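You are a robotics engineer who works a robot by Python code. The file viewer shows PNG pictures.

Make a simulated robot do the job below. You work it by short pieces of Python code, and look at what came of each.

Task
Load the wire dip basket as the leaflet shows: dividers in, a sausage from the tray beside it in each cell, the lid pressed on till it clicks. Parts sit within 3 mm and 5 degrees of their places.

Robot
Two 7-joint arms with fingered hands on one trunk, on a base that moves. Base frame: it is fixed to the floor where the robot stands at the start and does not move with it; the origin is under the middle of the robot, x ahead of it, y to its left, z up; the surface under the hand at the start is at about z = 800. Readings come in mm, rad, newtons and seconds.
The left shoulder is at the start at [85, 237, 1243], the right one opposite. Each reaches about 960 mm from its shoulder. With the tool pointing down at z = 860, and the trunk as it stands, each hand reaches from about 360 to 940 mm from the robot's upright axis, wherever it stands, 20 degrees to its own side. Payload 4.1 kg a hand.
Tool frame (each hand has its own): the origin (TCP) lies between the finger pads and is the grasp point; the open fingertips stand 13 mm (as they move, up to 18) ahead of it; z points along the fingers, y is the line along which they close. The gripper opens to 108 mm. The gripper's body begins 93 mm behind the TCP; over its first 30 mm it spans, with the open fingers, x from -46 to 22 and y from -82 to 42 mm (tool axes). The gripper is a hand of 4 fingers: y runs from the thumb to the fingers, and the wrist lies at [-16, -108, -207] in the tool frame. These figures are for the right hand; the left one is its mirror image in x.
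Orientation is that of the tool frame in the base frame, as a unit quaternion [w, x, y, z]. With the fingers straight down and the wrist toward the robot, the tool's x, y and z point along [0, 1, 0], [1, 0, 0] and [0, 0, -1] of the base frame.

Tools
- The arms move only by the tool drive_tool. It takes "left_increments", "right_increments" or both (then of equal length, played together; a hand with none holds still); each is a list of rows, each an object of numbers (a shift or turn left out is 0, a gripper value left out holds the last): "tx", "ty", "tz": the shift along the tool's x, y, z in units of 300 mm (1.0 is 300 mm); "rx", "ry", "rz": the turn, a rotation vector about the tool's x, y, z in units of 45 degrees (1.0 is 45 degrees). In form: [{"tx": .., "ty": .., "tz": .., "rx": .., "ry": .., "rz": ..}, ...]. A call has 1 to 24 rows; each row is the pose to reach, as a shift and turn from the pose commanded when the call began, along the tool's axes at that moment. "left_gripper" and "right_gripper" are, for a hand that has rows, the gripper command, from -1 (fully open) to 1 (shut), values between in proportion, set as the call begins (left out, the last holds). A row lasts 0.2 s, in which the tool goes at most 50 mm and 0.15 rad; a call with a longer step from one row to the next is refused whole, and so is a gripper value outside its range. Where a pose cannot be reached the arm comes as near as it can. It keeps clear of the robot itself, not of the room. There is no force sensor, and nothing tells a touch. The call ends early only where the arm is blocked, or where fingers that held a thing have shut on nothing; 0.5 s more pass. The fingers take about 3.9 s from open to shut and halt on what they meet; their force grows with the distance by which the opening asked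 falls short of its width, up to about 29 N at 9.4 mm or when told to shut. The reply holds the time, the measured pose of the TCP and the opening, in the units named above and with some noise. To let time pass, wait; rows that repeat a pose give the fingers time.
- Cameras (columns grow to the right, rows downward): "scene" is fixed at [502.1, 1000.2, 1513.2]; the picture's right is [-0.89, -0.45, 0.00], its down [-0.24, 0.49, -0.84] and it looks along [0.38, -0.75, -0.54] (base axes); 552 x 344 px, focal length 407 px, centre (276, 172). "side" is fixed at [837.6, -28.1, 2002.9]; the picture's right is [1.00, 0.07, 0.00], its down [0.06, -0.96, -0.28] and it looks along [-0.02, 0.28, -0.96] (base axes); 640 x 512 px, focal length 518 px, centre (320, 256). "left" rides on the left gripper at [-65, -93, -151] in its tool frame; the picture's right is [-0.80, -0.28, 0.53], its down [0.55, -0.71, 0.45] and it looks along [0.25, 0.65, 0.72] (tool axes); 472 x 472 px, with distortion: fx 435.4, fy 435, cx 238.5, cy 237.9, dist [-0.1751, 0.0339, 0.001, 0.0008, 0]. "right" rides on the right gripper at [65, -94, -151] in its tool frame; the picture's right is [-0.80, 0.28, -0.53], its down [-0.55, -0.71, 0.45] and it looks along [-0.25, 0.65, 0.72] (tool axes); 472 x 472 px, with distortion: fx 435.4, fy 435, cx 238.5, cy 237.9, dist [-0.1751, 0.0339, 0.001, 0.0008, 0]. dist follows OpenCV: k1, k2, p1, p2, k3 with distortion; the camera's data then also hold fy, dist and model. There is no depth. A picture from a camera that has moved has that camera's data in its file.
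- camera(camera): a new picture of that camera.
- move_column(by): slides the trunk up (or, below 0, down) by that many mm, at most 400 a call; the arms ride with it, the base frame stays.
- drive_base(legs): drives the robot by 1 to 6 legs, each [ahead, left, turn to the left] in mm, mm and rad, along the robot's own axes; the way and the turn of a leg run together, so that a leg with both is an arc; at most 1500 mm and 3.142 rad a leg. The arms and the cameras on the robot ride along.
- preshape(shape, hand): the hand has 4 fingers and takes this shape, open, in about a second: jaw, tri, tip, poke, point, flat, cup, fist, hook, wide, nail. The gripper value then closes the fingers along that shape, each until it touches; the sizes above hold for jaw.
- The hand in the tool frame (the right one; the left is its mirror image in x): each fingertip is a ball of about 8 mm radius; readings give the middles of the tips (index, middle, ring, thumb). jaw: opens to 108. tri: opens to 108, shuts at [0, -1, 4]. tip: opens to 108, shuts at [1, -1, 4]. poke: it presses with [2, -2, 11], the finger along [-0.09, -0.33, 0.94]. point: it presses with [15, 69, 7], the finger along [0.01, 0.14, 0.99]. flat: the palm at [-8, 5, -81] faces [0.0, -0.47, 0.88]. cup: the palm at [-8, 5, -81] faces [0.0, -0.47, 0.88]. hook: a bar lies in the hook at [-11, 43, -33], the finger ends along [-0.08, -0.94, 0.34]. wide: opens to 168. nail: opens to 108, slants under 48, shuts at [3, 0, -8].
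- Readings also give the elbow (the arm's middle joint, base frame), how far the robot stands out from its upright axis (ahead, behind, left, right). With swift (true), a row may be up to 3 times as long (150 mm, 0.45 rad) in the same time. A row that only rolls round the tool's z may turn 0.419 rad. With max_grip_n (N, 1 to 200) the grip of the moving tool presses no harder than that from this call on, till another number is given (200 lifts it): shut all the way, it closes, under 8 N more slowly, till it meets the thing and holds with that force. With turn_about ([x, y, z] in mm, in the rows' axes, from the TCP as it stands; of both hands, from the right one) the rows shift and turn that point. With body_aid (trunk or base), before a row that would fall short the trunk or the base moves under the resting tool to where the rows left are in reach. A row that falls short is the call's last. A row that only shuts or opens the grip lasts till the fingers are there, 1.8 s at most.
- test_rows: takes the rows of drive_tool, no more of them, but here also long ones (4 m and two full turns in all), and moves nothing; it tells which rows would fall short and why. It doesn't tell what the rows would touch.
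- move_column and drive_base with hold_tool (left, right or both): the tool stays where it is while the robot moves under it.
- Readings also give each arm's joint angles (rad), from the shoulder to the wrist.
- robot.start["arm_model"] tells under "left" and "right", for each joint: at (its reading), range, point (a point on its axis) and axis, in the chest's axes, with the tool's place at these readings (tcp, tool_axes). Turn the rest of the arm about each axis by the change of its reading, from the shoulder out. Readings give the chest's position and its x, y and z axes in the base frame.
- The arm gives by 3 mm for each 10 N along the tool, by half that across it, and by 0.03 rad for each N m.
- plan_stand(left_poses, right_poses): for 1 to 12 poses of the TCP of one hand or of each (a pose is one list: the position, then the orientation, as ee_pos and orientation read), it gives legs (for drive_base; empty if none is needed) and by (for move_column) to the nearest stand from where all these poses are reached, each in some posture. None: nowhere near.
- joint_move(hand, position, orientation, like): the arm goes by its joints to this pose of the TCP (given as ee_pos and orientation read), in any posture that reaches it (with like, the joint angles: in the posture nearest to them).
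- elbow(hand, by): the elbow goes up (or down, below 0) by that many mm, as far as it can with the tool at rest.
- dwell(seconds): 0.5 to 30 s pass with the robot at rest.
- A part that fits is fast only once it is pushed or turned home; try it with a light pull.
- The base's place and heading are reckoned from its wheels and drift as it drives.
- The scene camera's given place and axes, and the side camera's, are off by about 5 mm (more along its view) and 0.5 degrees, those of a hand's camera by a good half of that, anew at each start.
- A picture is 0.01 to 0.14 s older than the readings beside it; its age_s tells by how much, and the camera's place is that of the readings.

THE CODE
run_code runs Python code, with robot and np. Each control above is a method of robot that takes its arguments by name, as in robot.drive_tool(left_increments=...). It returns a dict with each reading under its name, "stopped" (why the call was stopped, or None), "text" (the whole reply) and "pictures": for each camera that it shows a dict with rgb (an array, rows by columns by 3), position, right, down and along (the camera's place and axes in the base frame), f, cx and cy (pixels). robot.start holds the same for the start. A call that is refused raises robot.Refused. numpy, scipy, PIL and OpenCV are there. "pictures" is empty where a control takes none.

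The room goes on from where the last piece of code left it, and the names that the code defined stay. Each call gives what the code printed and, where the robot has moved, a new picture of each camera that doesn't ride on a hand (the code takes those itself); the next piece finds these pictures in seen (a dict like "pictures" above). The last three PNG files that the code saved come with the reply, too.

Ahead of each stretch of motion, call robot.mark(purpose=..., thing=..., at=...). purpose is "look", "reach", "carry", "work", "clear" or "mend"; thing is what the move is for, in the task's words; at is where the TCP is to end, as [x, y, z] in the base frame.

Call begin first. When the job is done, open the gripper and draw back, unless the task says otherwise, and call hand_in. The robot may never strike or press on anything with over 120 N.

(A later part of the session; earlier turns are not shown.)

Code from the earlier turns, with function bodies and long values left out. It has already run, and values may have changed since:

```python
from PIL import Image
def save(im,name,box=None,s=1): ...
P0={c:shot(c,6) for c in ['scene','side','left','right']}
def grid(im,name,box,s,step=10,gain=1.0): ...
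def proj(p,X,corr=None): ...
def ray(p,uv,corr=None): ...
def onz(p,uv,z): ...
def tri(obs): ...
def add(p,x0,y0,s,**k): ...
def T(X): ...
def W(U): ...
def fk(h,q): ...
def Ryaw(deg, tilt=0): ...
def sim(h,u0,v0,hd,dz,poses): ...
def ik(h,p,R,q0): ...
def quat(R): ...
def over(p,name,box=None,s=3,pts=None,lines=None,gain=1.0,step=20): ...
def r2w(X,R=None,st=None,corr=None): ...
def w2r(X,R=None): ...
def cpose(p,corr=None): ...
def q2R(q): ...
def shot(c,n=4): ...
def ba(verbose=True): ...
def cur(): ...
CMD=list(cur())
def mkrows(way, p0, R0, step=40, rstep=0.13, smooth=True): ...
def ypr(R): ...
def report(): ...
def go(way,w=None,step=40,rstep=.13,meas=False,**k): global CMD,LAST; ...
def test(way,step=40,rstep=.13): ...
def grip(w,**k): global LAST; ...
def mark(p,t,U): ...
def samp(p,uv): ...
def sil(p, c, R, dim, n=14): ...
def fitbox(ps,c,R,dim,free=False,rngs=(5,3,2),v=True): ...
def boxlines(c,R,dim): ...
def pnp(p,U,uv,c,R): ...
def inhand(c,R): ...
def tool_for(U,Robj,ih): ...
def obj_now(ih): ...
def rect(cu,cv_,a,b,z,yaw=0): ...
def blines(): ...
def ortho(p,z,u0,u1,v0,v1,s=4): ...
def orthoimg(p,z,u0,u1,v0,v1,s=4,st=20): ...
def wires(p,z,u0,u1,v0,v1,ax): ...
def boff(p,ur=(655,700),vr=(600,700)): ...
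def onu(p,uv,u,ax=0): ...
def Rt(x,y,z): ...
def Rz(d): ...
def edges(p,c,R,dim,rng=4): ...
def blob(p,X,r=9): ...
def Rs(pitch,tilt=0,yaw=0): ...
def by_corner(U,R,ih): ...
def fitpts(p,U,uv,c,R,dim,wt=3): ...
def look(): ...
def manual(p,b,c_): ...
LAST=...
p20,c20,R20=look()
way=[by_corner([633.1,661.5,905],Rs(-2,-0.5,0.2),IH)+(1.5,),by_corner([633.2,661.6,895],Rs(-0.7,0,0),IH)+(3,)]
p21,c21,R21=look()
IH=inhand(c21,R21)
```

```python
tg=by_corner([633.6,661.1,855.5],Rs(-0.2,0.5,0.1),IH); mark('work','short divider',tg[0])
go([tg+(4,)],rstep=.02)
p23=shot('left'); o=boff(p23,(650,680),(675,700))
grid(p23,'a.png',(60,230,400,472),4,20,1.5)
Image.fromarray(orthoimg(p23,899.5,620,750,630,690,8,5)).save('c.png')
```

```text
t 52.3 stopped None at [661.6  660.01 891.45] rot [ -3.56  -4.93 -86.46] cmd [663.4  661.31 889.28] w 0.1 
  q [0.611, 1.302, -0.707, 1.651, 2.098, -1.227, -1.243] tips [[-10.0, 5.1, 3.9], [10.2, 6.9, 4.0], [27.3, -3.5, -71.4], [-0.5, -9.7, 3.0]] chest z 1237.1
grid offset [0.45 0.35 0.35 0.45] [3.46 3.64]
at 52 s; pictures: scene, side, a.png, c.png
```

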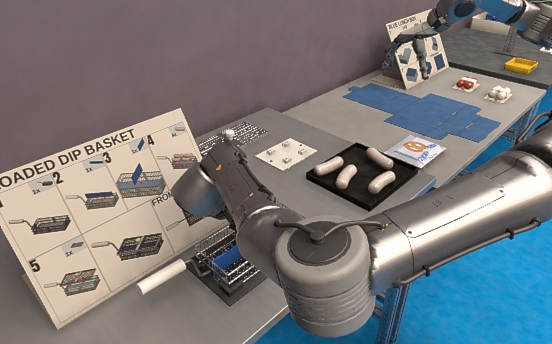

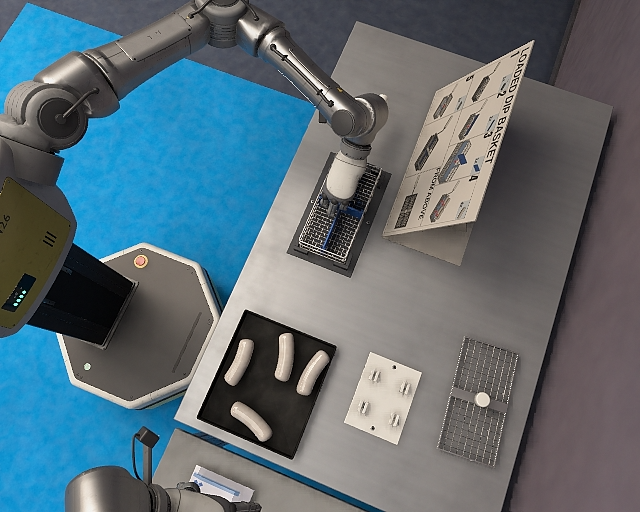

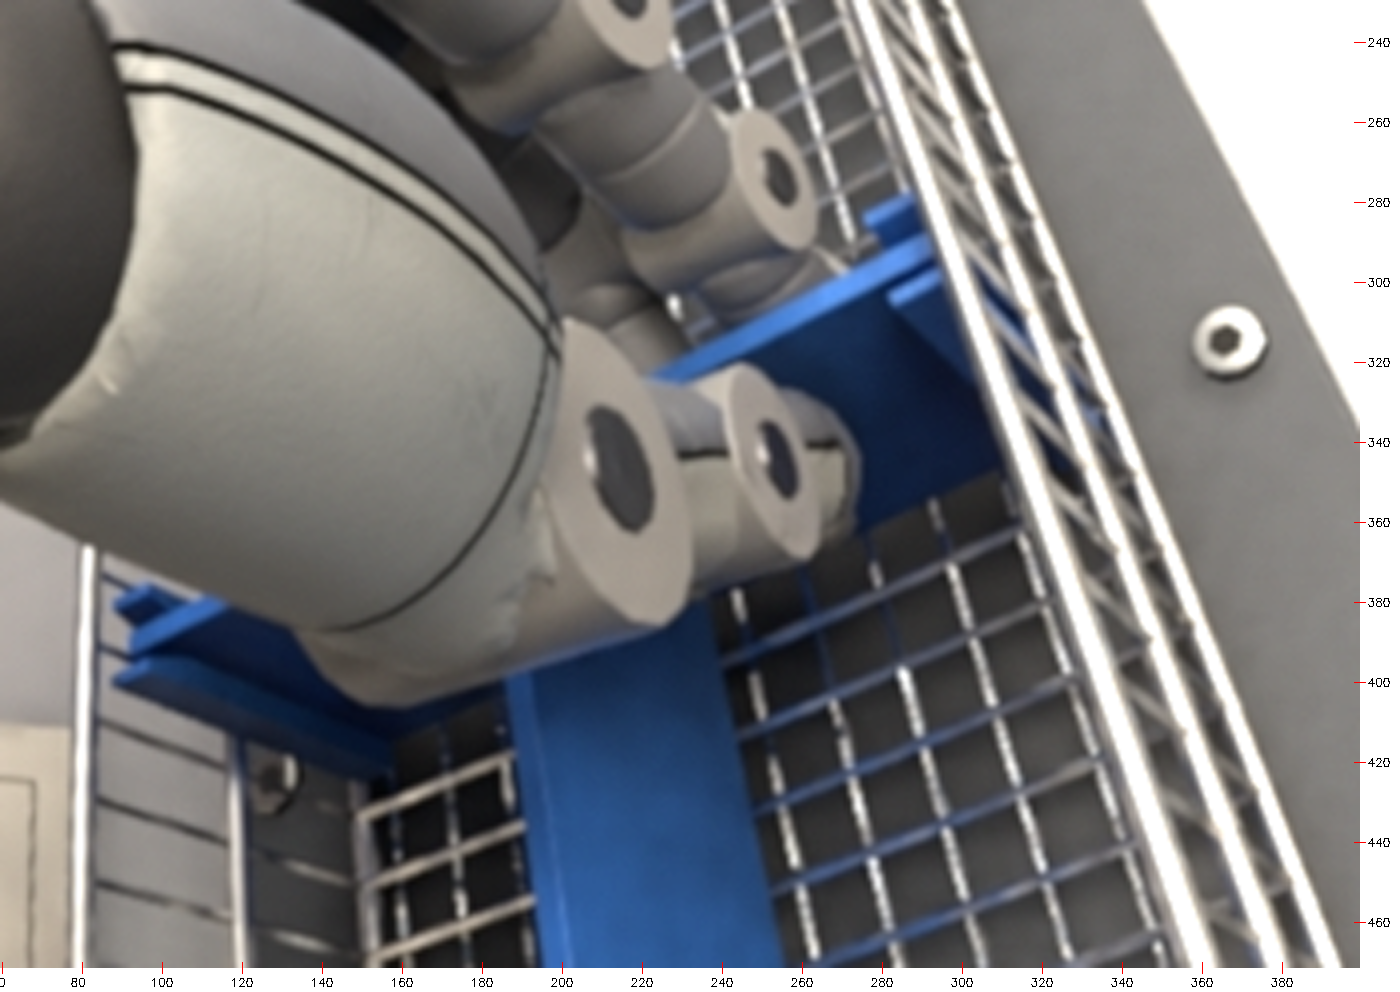

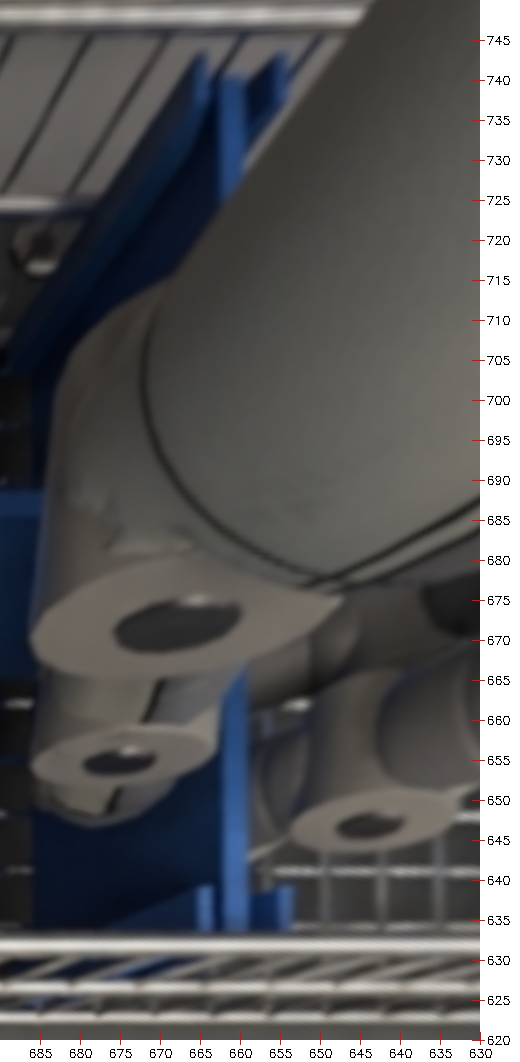

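```python
U=T(CMD[0]); Rc=CMD[1]
mark('clear','short divider',[664,640,975]); grip(22)
go([(U+[0,0,35],Rc,18),([664,640,975],Rt(0,-3,-90),30)])
p24=shot('left'); o=boff(p24,(650,680),(670,695))
grid(p24,'a.png',(100,200,472,472),3,20,1.2)
from scipy import ndimage as ni
def sausages(p,z=868):
    s=2;u1,v1=810,380
    im=ortho(p,z,560,u1,100,v1,s); g=im.mean(-1); m=g>85
    Uu,Vv=np.meshgrid(np.arange(u1,560,-1/s),np.arange(v1,100,-1/s),indexing='ij')
    m&=(Uu>582)&(Uu<792)&(Vv>117)&(Vv<357); m=ni.binary_opening(m,iterations=6)
    L,n=ni.label(m); out=[]
    for i in range(1,n+1):
        X=np.c_[Uu[L==i],Vv[L==i]]
        if len(X)<2000*s*s: continue
        c=X.mean(0); w,V=np.linalg.eigh(np.cov(X.T)); a=V[:,1]
        if a@[1,1]<0: a=-a
        b=np.array([a[1],-a[0]]); x=(X-c)@a; y=(X-c)@b; k=abs(x)<3
        mid=c+b*y[k].mean(); yaw=np.degrees(np.arctan2(b[1],b[0]))
        print('mid',mid,'yaw %.1f'%yaw,'len %.1f..%.1f'%(x.min(),x.max()),'dia %.1f'%np.ptp(y[k]),'span %.1f..%.1f'%(y.min()-y[k].mean(),y.max()-y[k].mean())); out.append((mid,yaw))
    return out
ps=shot('side'); SS=sausages(ps)
Image.fromarray(orthoimg(ps,868,560,810,100,380)).save('b.png')
Image.fromarray(orthoimg(p24,899.5,620,750,630,690,8,5)).save('c.png')
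for a,b in [((241.8,362),(381,179)),((286,356.5),(344.5,174)),((309.5,371.5),(329,165.5))]: print(T(tri([(P0['side'],a),(P0['scene'],b)])))
```

```text
t 53.8 stopped None at [660.12 660.69 888.35] rot [ -3.58  -4.82 -86.46] cmd [663.4  661.31 889.28] w 21.4 
  q [0.607, 1.3, -0.709, 1.651, 2.098, -1.225, -1.246] tips [[-9.2, 18.9, 4.4], [10.1, 19.3, 3.8], [27.8, -8.9, -60.9], [1.0, -21.2, 3.6]] chest z 1236.7
t 55.0 stopped None at [661.97 639.12 976.45] rot [ -0.04  -2.78 -90.07] cmd [664. 640. 975.] w 21.7 
  q [0.705, 1.403, -0.672, 1.81, 2.128, -1.251, -1.141] tips [[-9.2, 18.9, 4.4], [10.1, 19.3, 3.8], [28.2, -7.9, -59.7], [1.0, -21.2, 3.6]] chest z 1235.8
grid offset [0.35 0.35 0.35 0.35] [3.74 3.72]
mid [763.43 289.58] yaw -8.6 len -52.0..51.8 dia 32.4 span -15.9..20.8
mid [685.05 152.09] yaw -107.9 len -51.4..51.5 dia 32.1 span -16.1..20.5
mid [699.7  298.17] yaw 17.4 len -51.0..52.3 dia 30.8 span -20.0..16.1
mid [614.31 251.7 ] yaw -0.1 len -51.7..51.3 dia 32.5 span -20.8..16.2
[617.2  250.88 879.57]
[702.38 298.3  878.75]
[762.36 289.2  875.88]
at 55 s; pictures: scene, side, a.png, b.png, c.png
```

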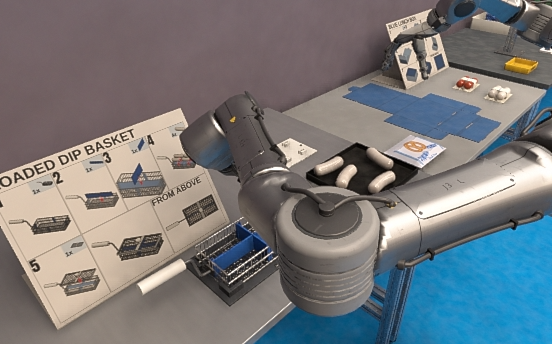

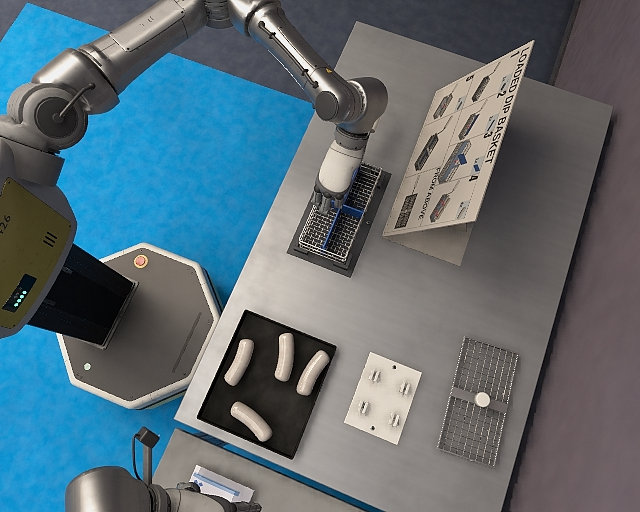

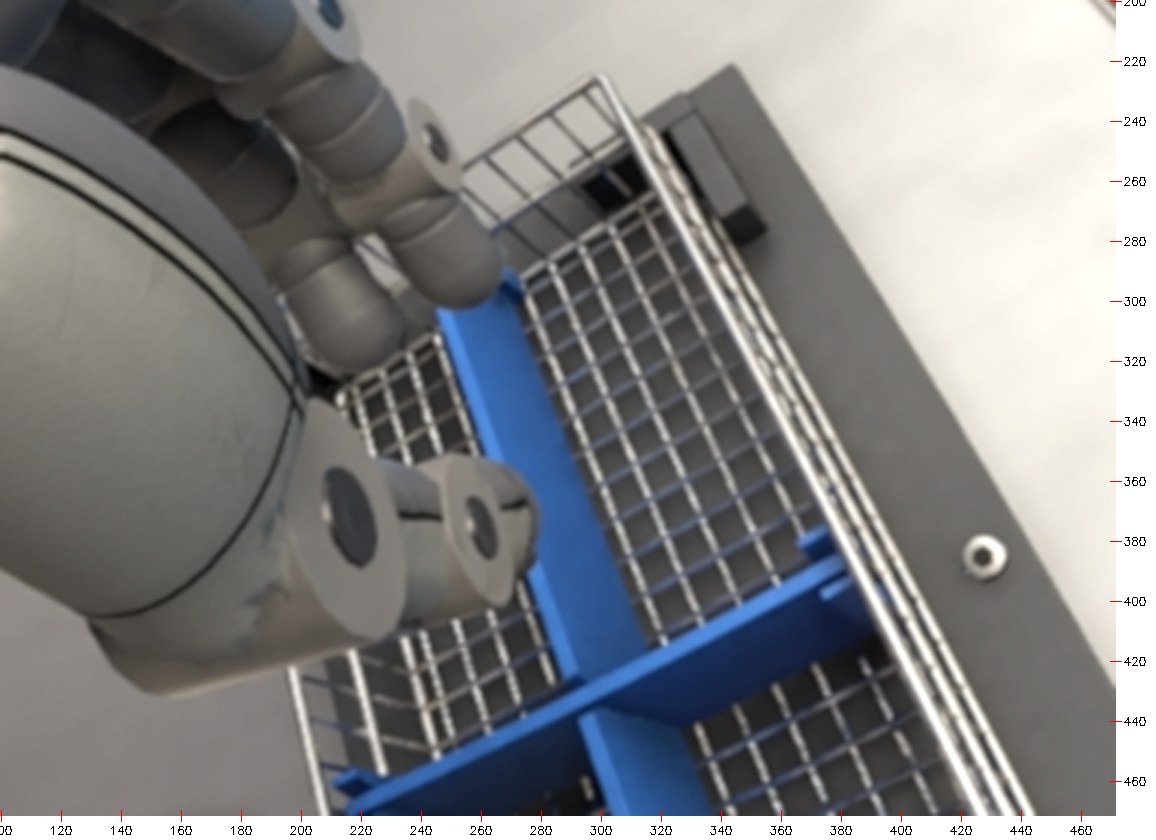

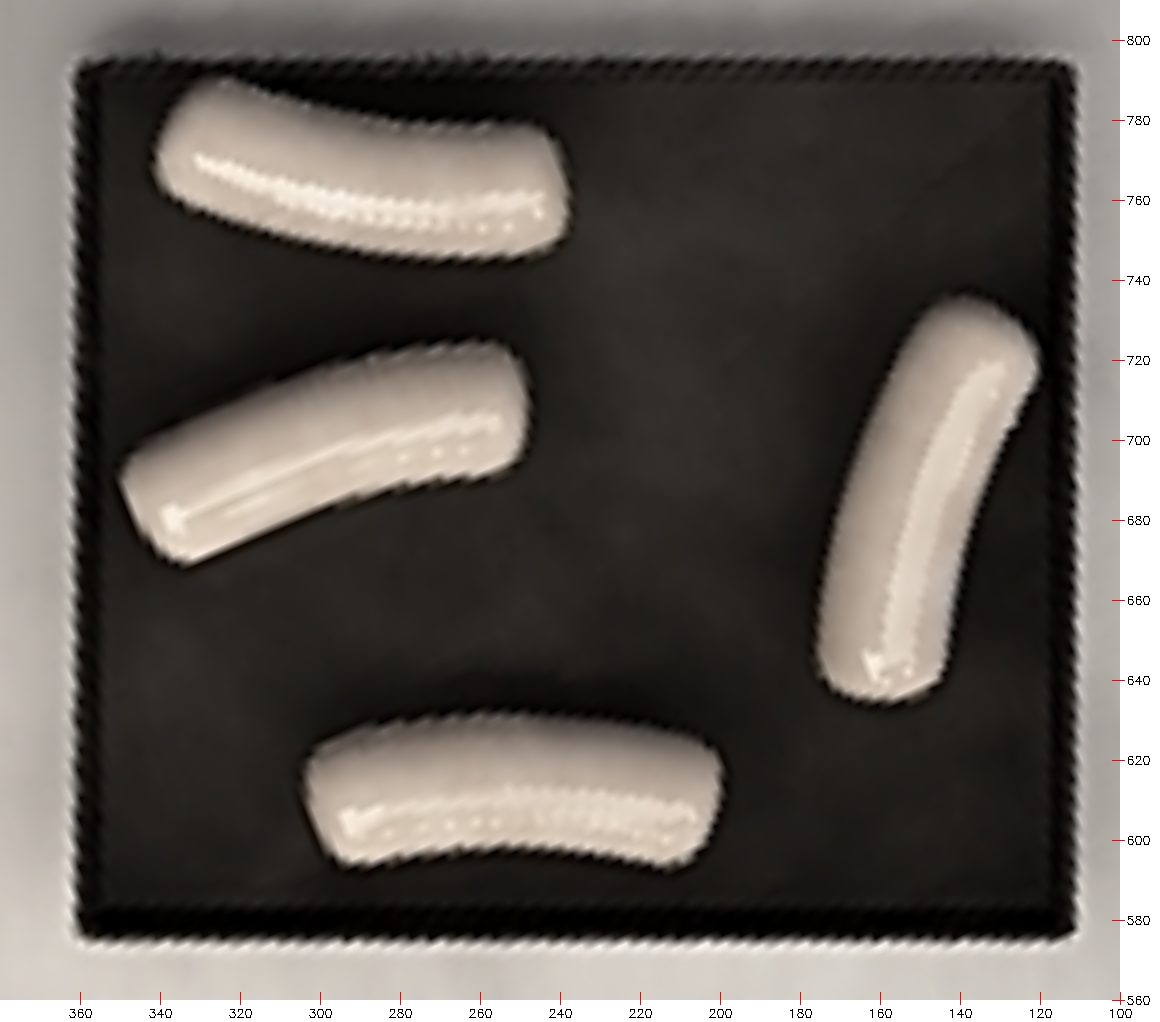

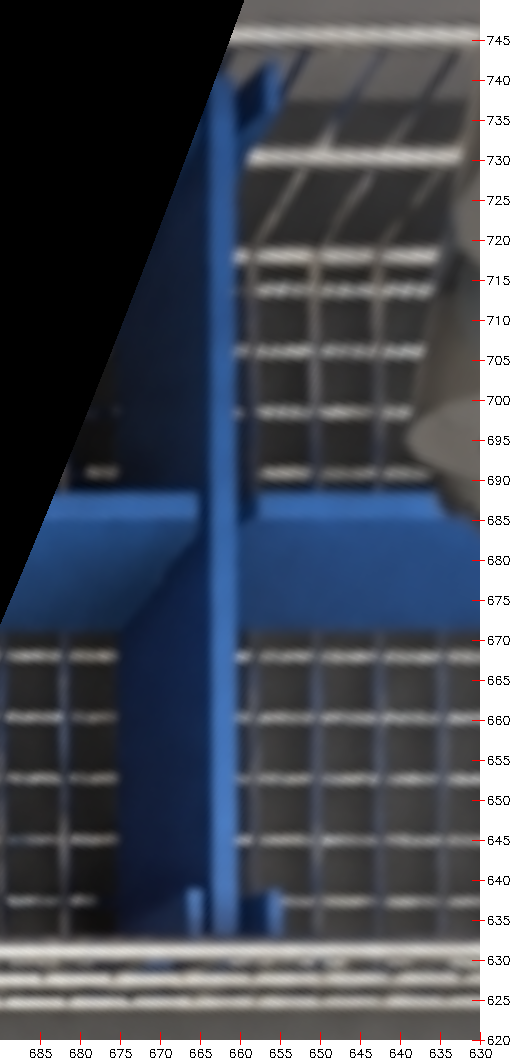

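```python
def ydir(yaw): return np.array([np.cos(np.radians(yaw)),np.sin(np.radians(yaw)),0])
G=np.array([685.05,152.1,875])-1.0*ydir(-108)+[1.5,0,0]; Rg=Rt(0,0,-108)
mark('reach','sausage',G)
way=[([688,230,970],Rg,46),(G+[0,0,40],Rg,30)]
test(way+[(G,Rg)])
go(way,w=43)
p25=shot('left')
def sausline(mid,yaw,z,bend):
    y=ydir(yaw); x=np.array([-y[1],y[0],0]); return [W(np.r_[mid[:2],z]+x*s+y*bend*5.5*(s/45)**2) for s in np.linspace(-51,51,9)]
def ring(mid,yaw,z):
    y=ydir(yaw); return [W(np.r_[mid[:2],z]+16*(y*np.cos(a)+np.array([0,0,np.sin(a)]))) for a in np.linspace(0,6.283,17)]
over(p25,'a.png',(100,170,472,472),3,lines=[sausline([685.05,152.1],-108,868.3,1),ring([685.05,152.1],-108,868.3)])
Image.fromarray(orthoimg(p25,868.3,600,760,90,220,6,10)).save('b.png')
```

```text
17 every row is in reach
left fingertips at the last pose, as now bent (base frame): [[687.0, -72.0, 873.0], [702.0, -83.0, 873.0], [732.0, -71.0, 937.0], [718.0, -46.0, 874.0]]
t 59.0 stopped None at [686.52 151.63 916.06] rot [  -0.24   -0.07 -107.99] cmd [686.86 153.05 915.  ] w 41.3 
  q [1.162, 0.426, -1.105, 1.644, 1.576, -1.133, -0.597] tips [[-8.8, 29.2, 4.1], [9.3, 29.6, 4.5], [28.2, -7.9, -59.7], [1.9, -30.4, 3.3]] chest z 1235.1
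at 59 s; pictures: scene, side, a.png, b.png
```

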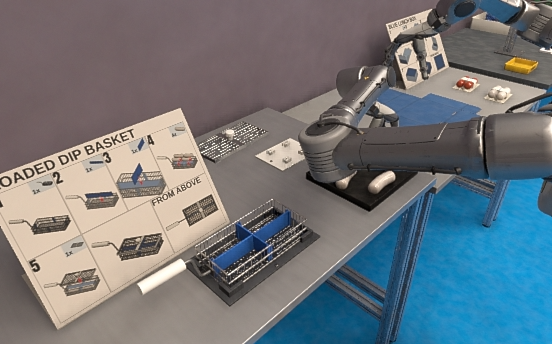

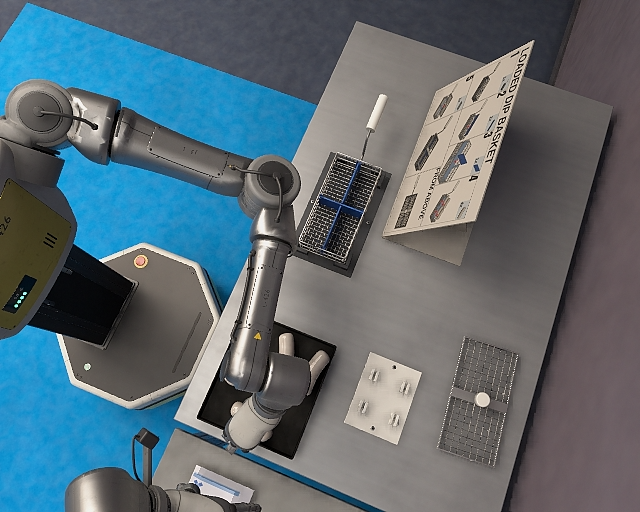

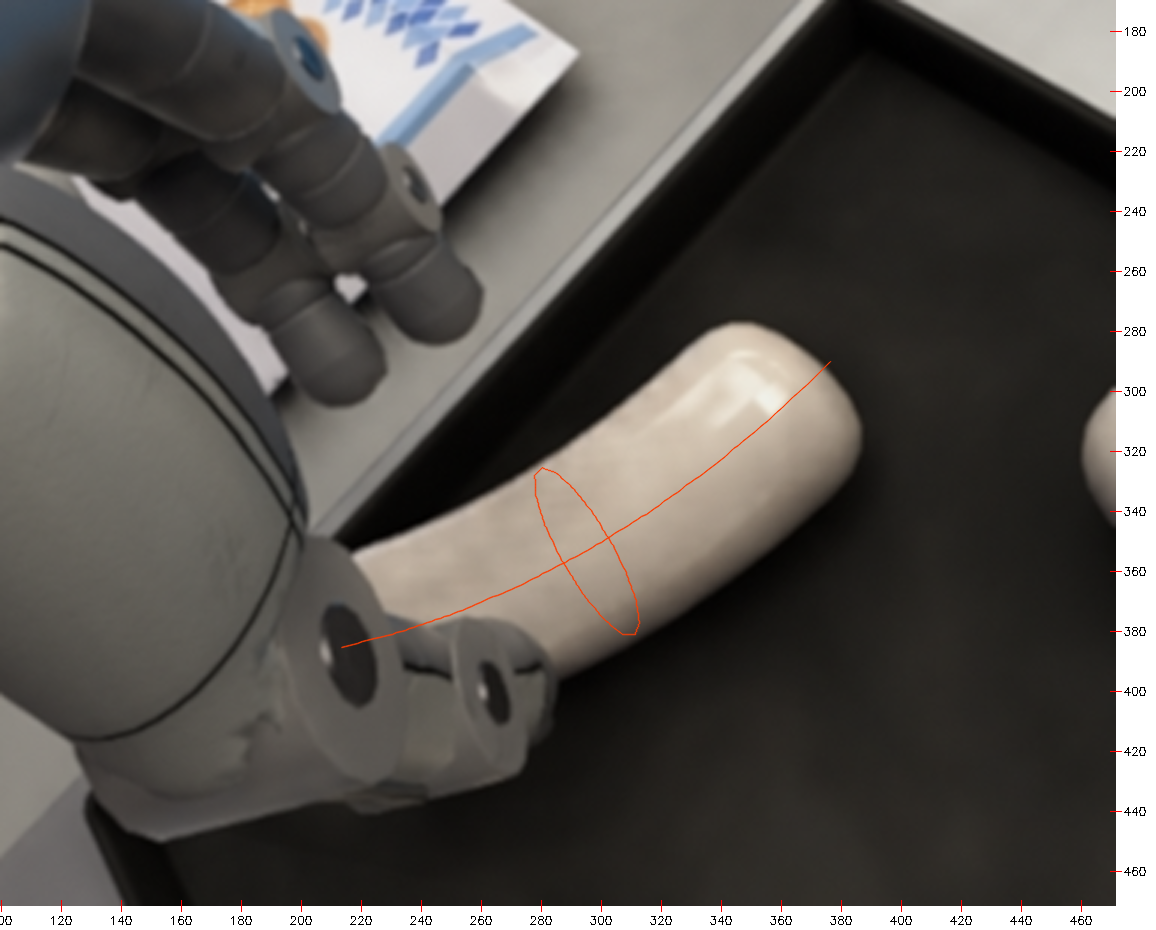

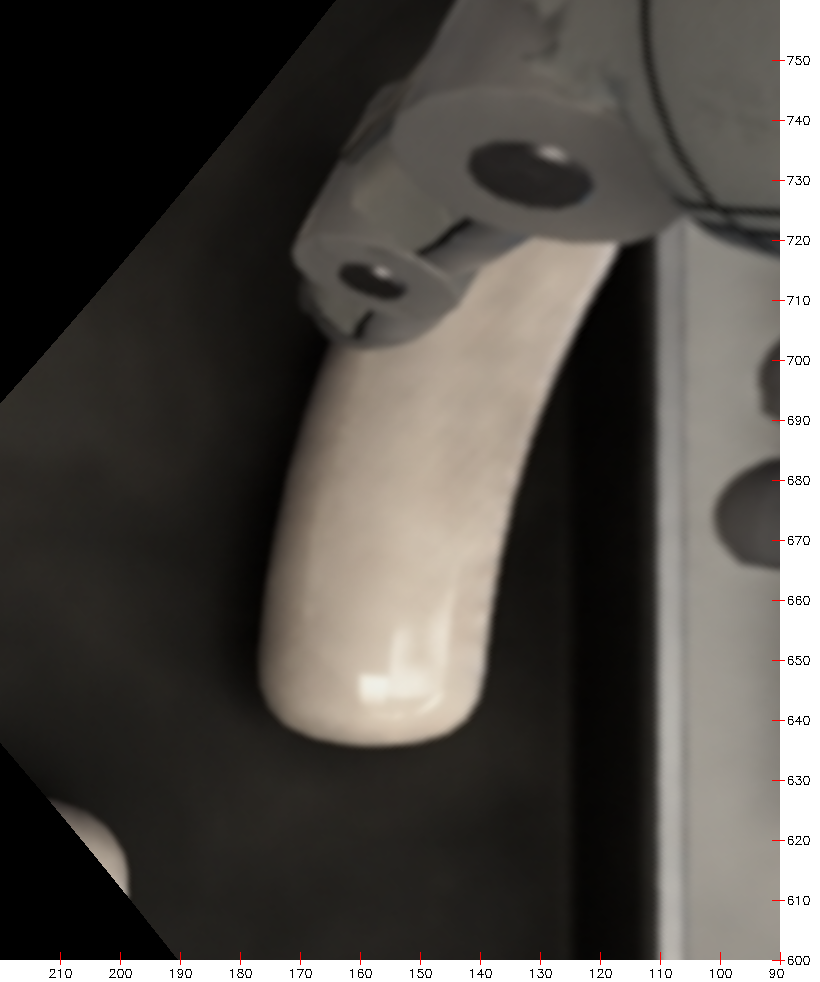

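```python
G=G+[0.3,1.5,0]
go([(G,Rg)],step=14)
grip(0,max_grip_n=8)
p26=shot('left')
over(p26,'a.png',(100,170,472,472),3,lines=[sausline([686.3,152.1],-108,868.3,1),ring([686.3,152.1],-108,868.3)])
```

```text
t 60.1 stopped None at [686.4  152.65 878.66] rot [  -0.09   -0.14 -107.99] cmd [687.16 154.55 875.  ] w 41.2 
  q [1.112, 0.403, -1.133, 1.604, 1.541, -1.101, -0.642] tips [[-8.8, 29.2, 4.1], [9.8, 27.4, 4.1], [28.2, -7.9, -59.7], [1.9, -30.4, 3.3]] chest z 1235.1
t 61.6 stopped None at [686.22 153.54 876.86] rot [  -0.24   -0.07 -107.99] cmd [687.16 154.55 875.  ] w 28.3 
  q [1.112, 0.401, -1.133, 1.602, 1.541, -1.101, -0.642] tips [[-9.8, 21.7, 4.6], [8.4, 21.4, 3.3], [26.1, -7.0, -65.2], [1.1, -22.4, 3.2]] chest z 1235.1
at 62 s; pictures: scene, side, a.png
```

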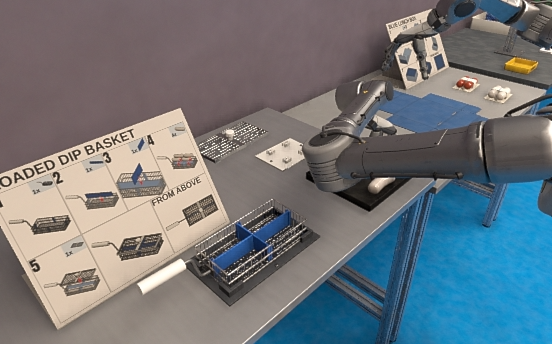

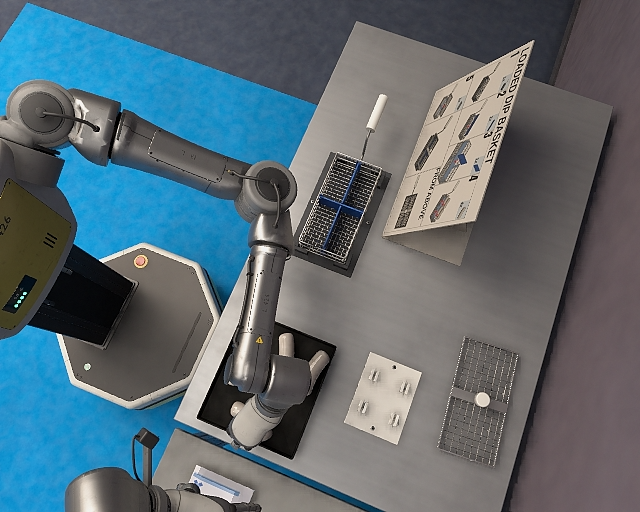

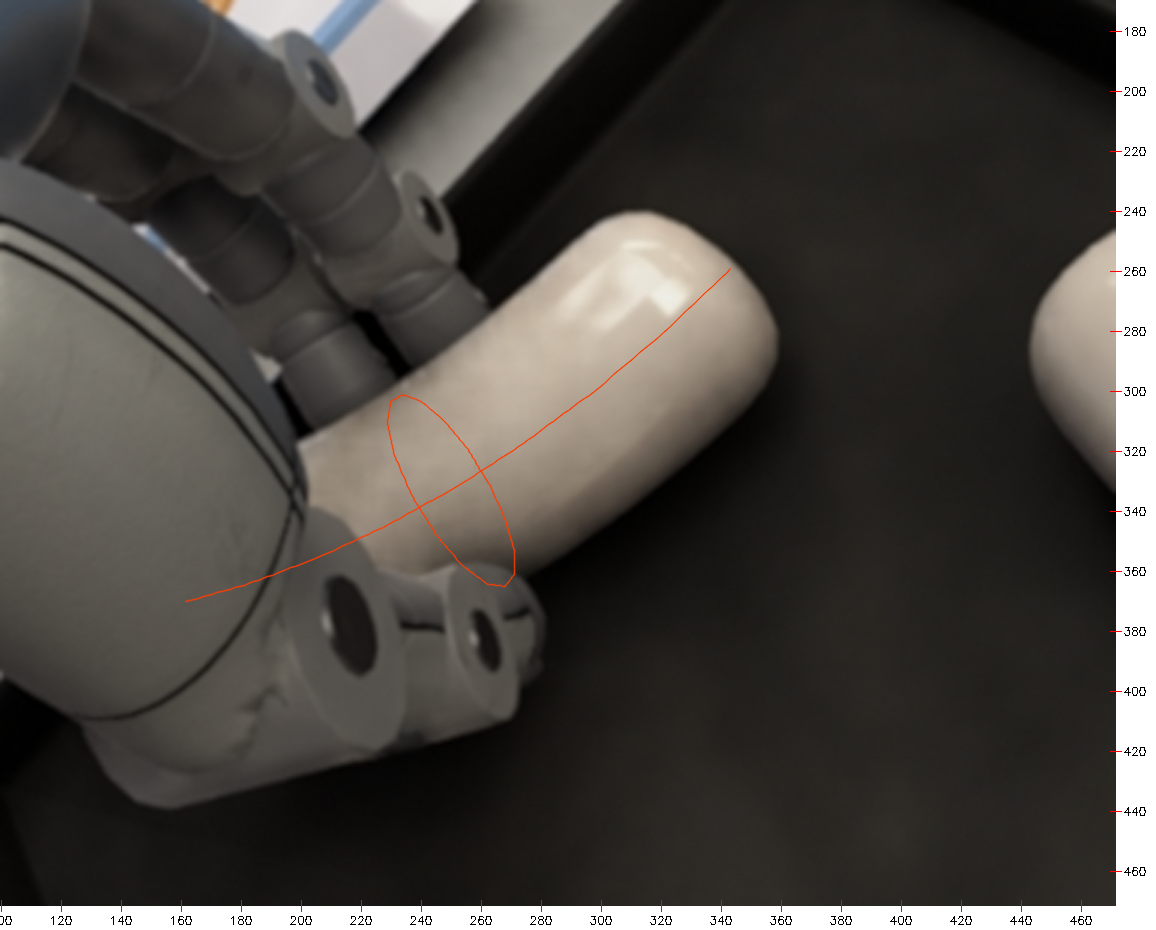

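```python
R0_=Rt(0,0,0)
mark('carry','sausage',[714,721,917])
go([(G+[0,0,15],Rg,10),(G+[0,4,45],Rg,20)])
p=shot('left',2); save(np.hstack([p26['rgb'][200:440,150:400],p['rgb'][200:440,150:400]]),'b.png',s=2)
assert LAST['left_grip_width']>26
go([([690,260,965],Rt(0,0,-84),35),([712,680,965],Rt(0,0,-4),40),([715,721,945],R0_,22)],rstep=.14)
p27=shot('left'); boff(p27,(650,680),(600,650))
U=T(cur()[0])
over(p27,'a.png',(100,170,472,472),3,lines=[sausline(U,0,U[2]-8.5,1),ring(U,0,U[2]-8.5)])
sc=shot('scene'); over(sc,'c.png',(180,190,310,290),9,lines=[sausline(U,0,U[2]-8.5,1),ring(U,0,U[2]-8.5)])
```

```text
t 62.9 stopped None at [686.49 158.65 921.66] rot [  -0.13   -0.03 -107.88] cmd [687.16 158.55 920.  ] w 28.3 
  q [1.157, 0.438, -1.091, 1.663, 1.576, -1.147, -0.588] tips [[-9.8, 21.7, 4.6], [8.4, 21.4, 3.3], [26.8, -4.3, -71.4], [1.1, -22.4, 3.2]] chest z 1235.1
t 67.2 stopped None at [713.94 718.83 947.45] rot [-0.06 -0.08 -0.17] cmd [715. 721. 945.] w 28.5 
  q [0.429, 1.478, -0.7, 2.053, 0.871, -0.869, 0.901] tips [[-9.8, 21.7, 4.6], [8.4, 21.4, 3.3], [26.8, -4.3, -71.4], [1.1, -22.4, 3.2]] chest z 1236.1
grid offset [] []
numpy/_core/fromnumeric.py:3860: RuntimeWarning: Mean of empty slice.
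  return _methods._mean(a, axis=axis, dtype=dtype,
numpy/_core/_methods.py:144: RuntimeWarning: invalid value encountered in scalar divide
  ret = ret.dtype.type(ret / rcount)
at 67 s; pictures: scene, side, b.png, a.png, c.png
```

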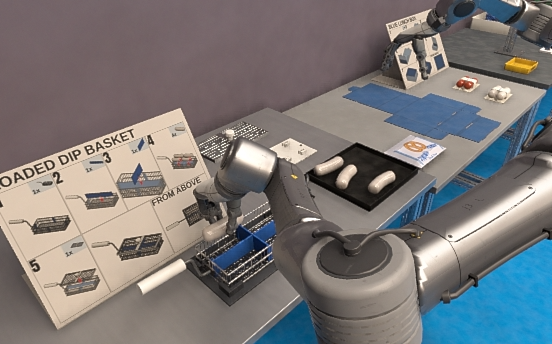

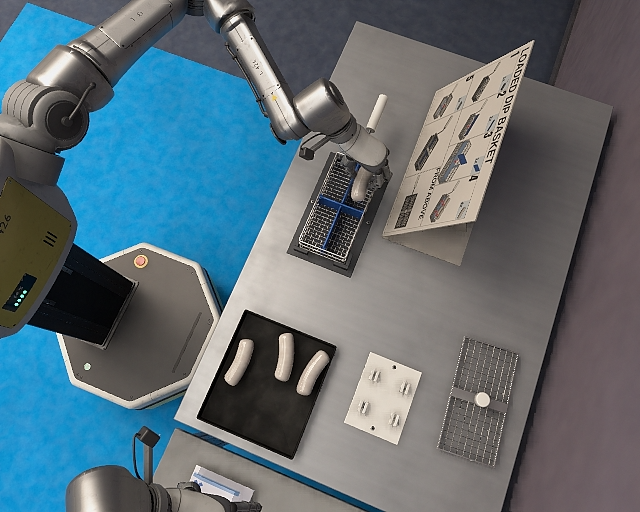

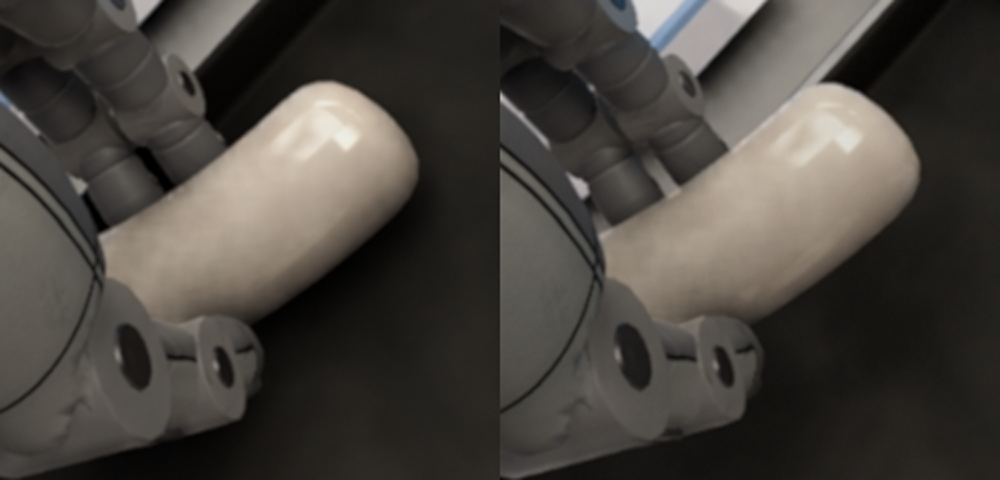

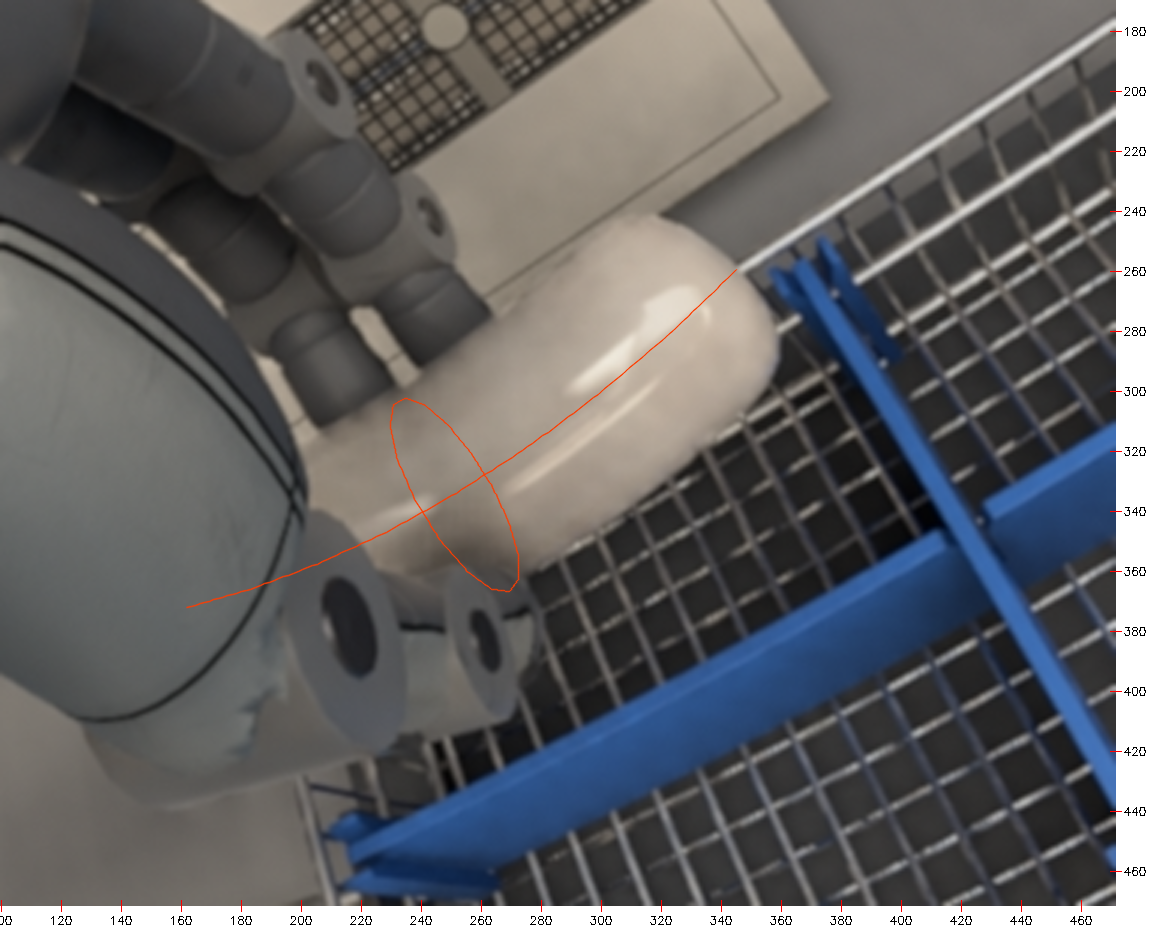

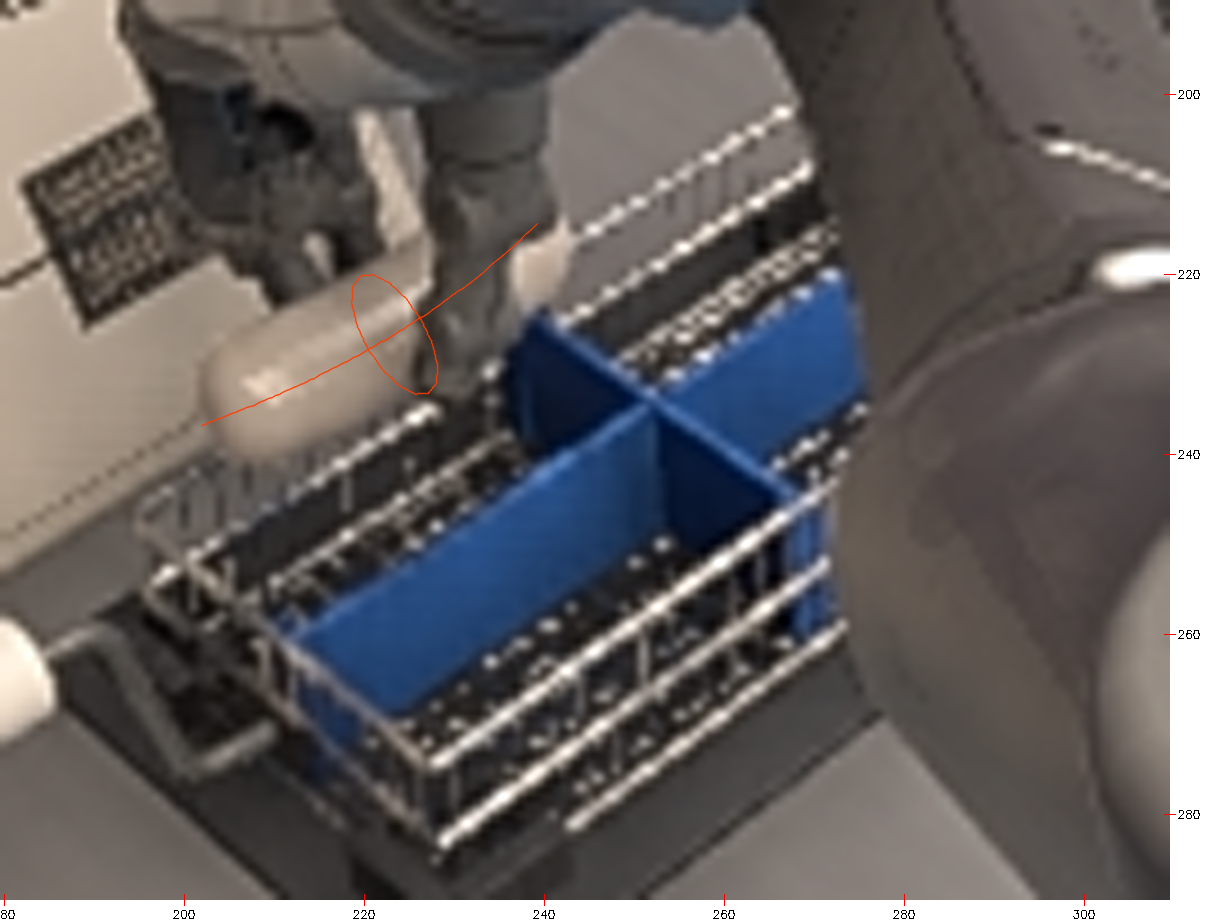

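```python
X=T(onz(p27,(422,346),899.5)); print(X)
e=T(CMD[0])-T(cur()[0])
tg=np.array([X[0]+24.3,X[1]+59,914.5])+e
go([(tg+[0,0,16],R0_,10),(tg,R0_,6)])
mark('clear','sausage',tg+[0,0,50])
grip(37)
p28=shot('left'); grid(p28,'a.png',(100,150,472,472),3,20)
sc=shot('scene'); grid(sc,'c.png',(180,190,310,290),9)
```

```text
[685.78 660.77 899.5 ]
t 68.6 stopped None at [709.39 722.22 914.85] rot [ 0.03 -0.15 -0.17] cmd [711.14 721.94 912.05] w 28.6 
  q [0.377, 1.433, -0.714, 2.021, 0.791, -0.833, 0.915] tips [[-9.8, 21.7, 4.6], [8.4, 21.4, 3.3], [26.8, -4.3, -71.4], [1.1, -22.4, 3.2]] chest z 1236.2
t 69.9 stopped None at [709.04 722.01 915.15] rot [ 0.03 -0.15 -0.17] cmd [711.14 721.94 912.05] w 37.8 
  q [0.377, 1.433, -0.714, 2.021, 0.791, -0.833, 0.915] tips [[-9.6, 26.4, 3.7], [9.2, 25.5, 2.3], [26.8, -4.3, -71.4], [1.6, -26.9, 3.2]] chest z 1236.6
at 70 s; pictures: scene, side, a.png, c.png
```

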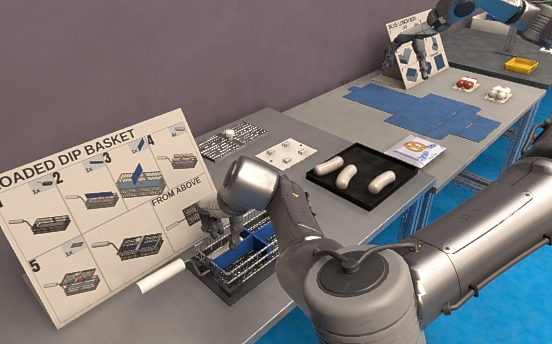

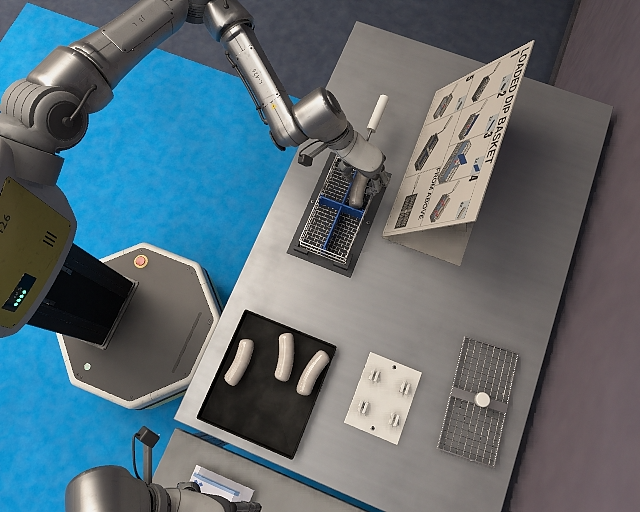

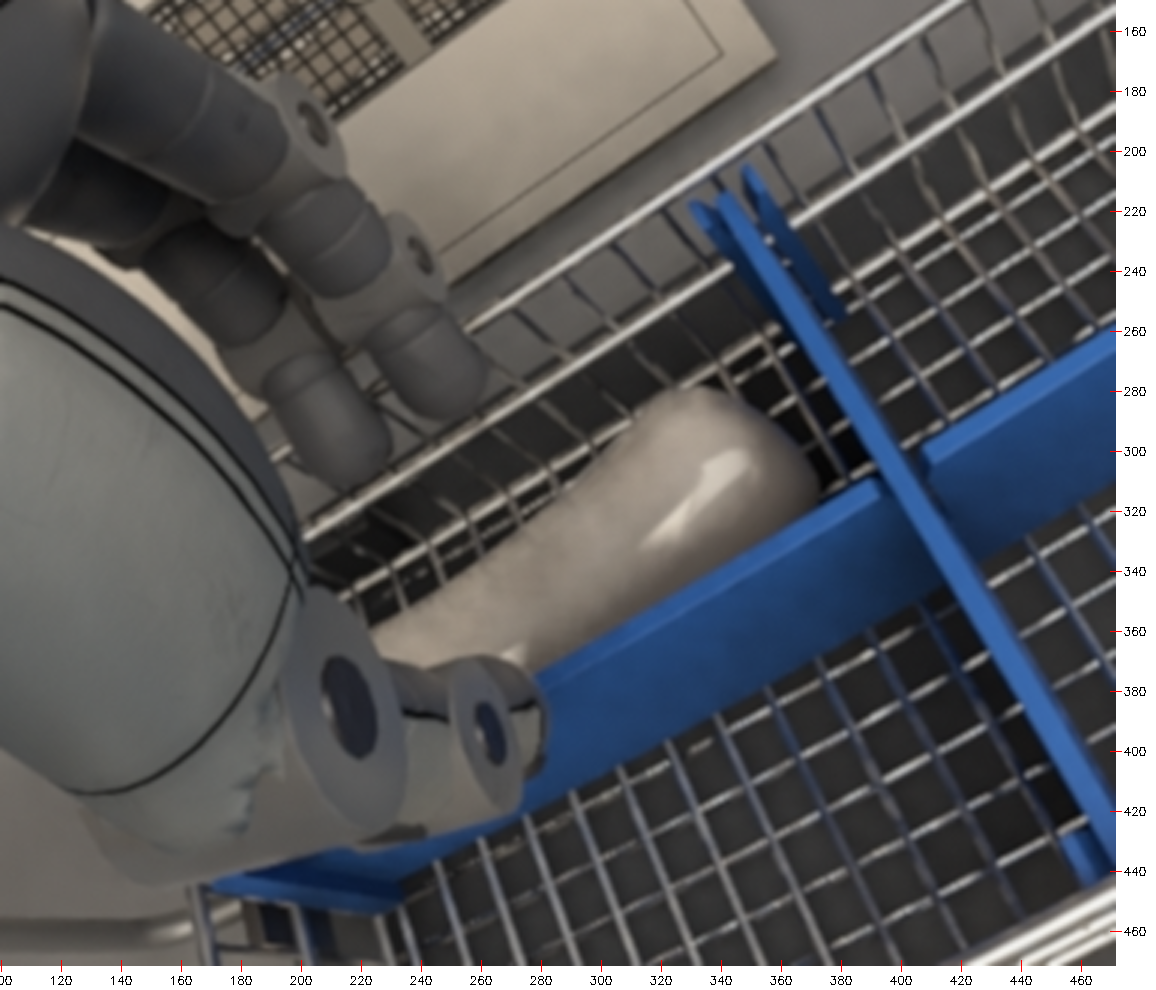

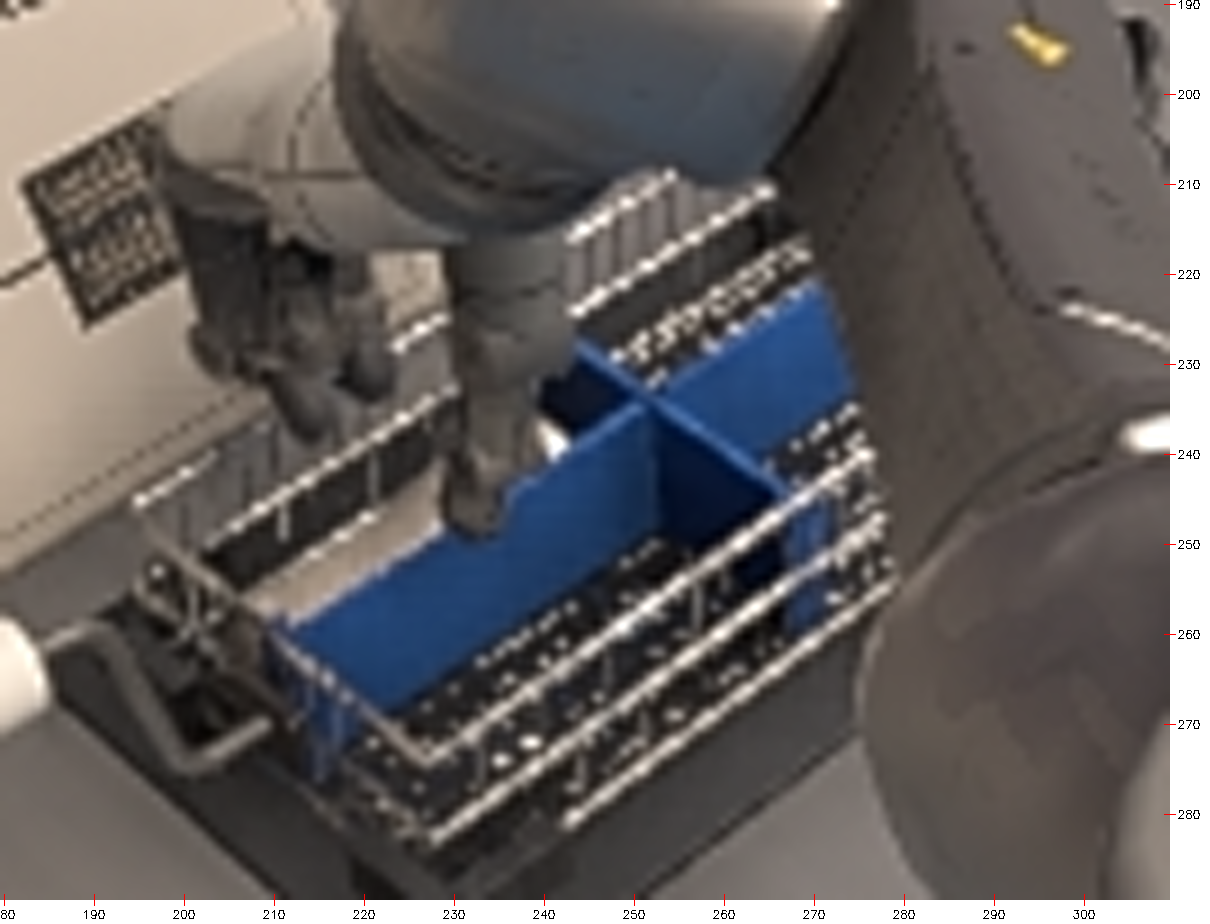

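```python
SS=sausages(shot('side'))
mid,yaw=min(SS,key=lambda s:abs(s[0][0]-700))
G=np.r_[mid,875]+0.6*ydir(yaw)+[2,0,0]; Rg=Rt(0,0,yaw); U=T(CMD[0])
mark('reach','sausage',G)
way=[(U+[0,-3,30],R0_,18),([710,640,960],Rt(0,0,3),38),(G+[0,35,75],Rg,45),(G+[0,0,32],Rg,25),(G,Rg,12)]
go(way,w=45)
p=shot('left'); over(p,'a.png',(100,170,472,472),3,lines=[sausline(mid,yaw,868.3,-1),ring(mid,yaw,868.3)])
```

```text
mid [763.48 289.49] yaw -8.6 len -52.0..51.9 dia 32.4 span -16.2..20.7
mid [699.64 298.19] yaw 17.4 len -50.8..52.3 dia 30.8 span -20.1..16.2
mid [613.6  251.53] yaw 0.1 len -51.5..51.5 dia 31.0 span -19.7..16.9
t 74.3 stopped None at [700.48 296.7  875.68] rot [-0.07  0.09 17.41] cmd [702.21 298.37 875.  ] w 45.0 
  q [0.93, 0.517, -1.295, 2.012, 0.389, -1.799, 1.817] tips [[-8.8, 29.9, 3.8], [8.6, 30.3, 3.6], [26.2, -6.6, -60.3], [3.4, -31.6, 3.0]] chest z 1236.4
at 74 s; pictures: scene, side, a.png
```

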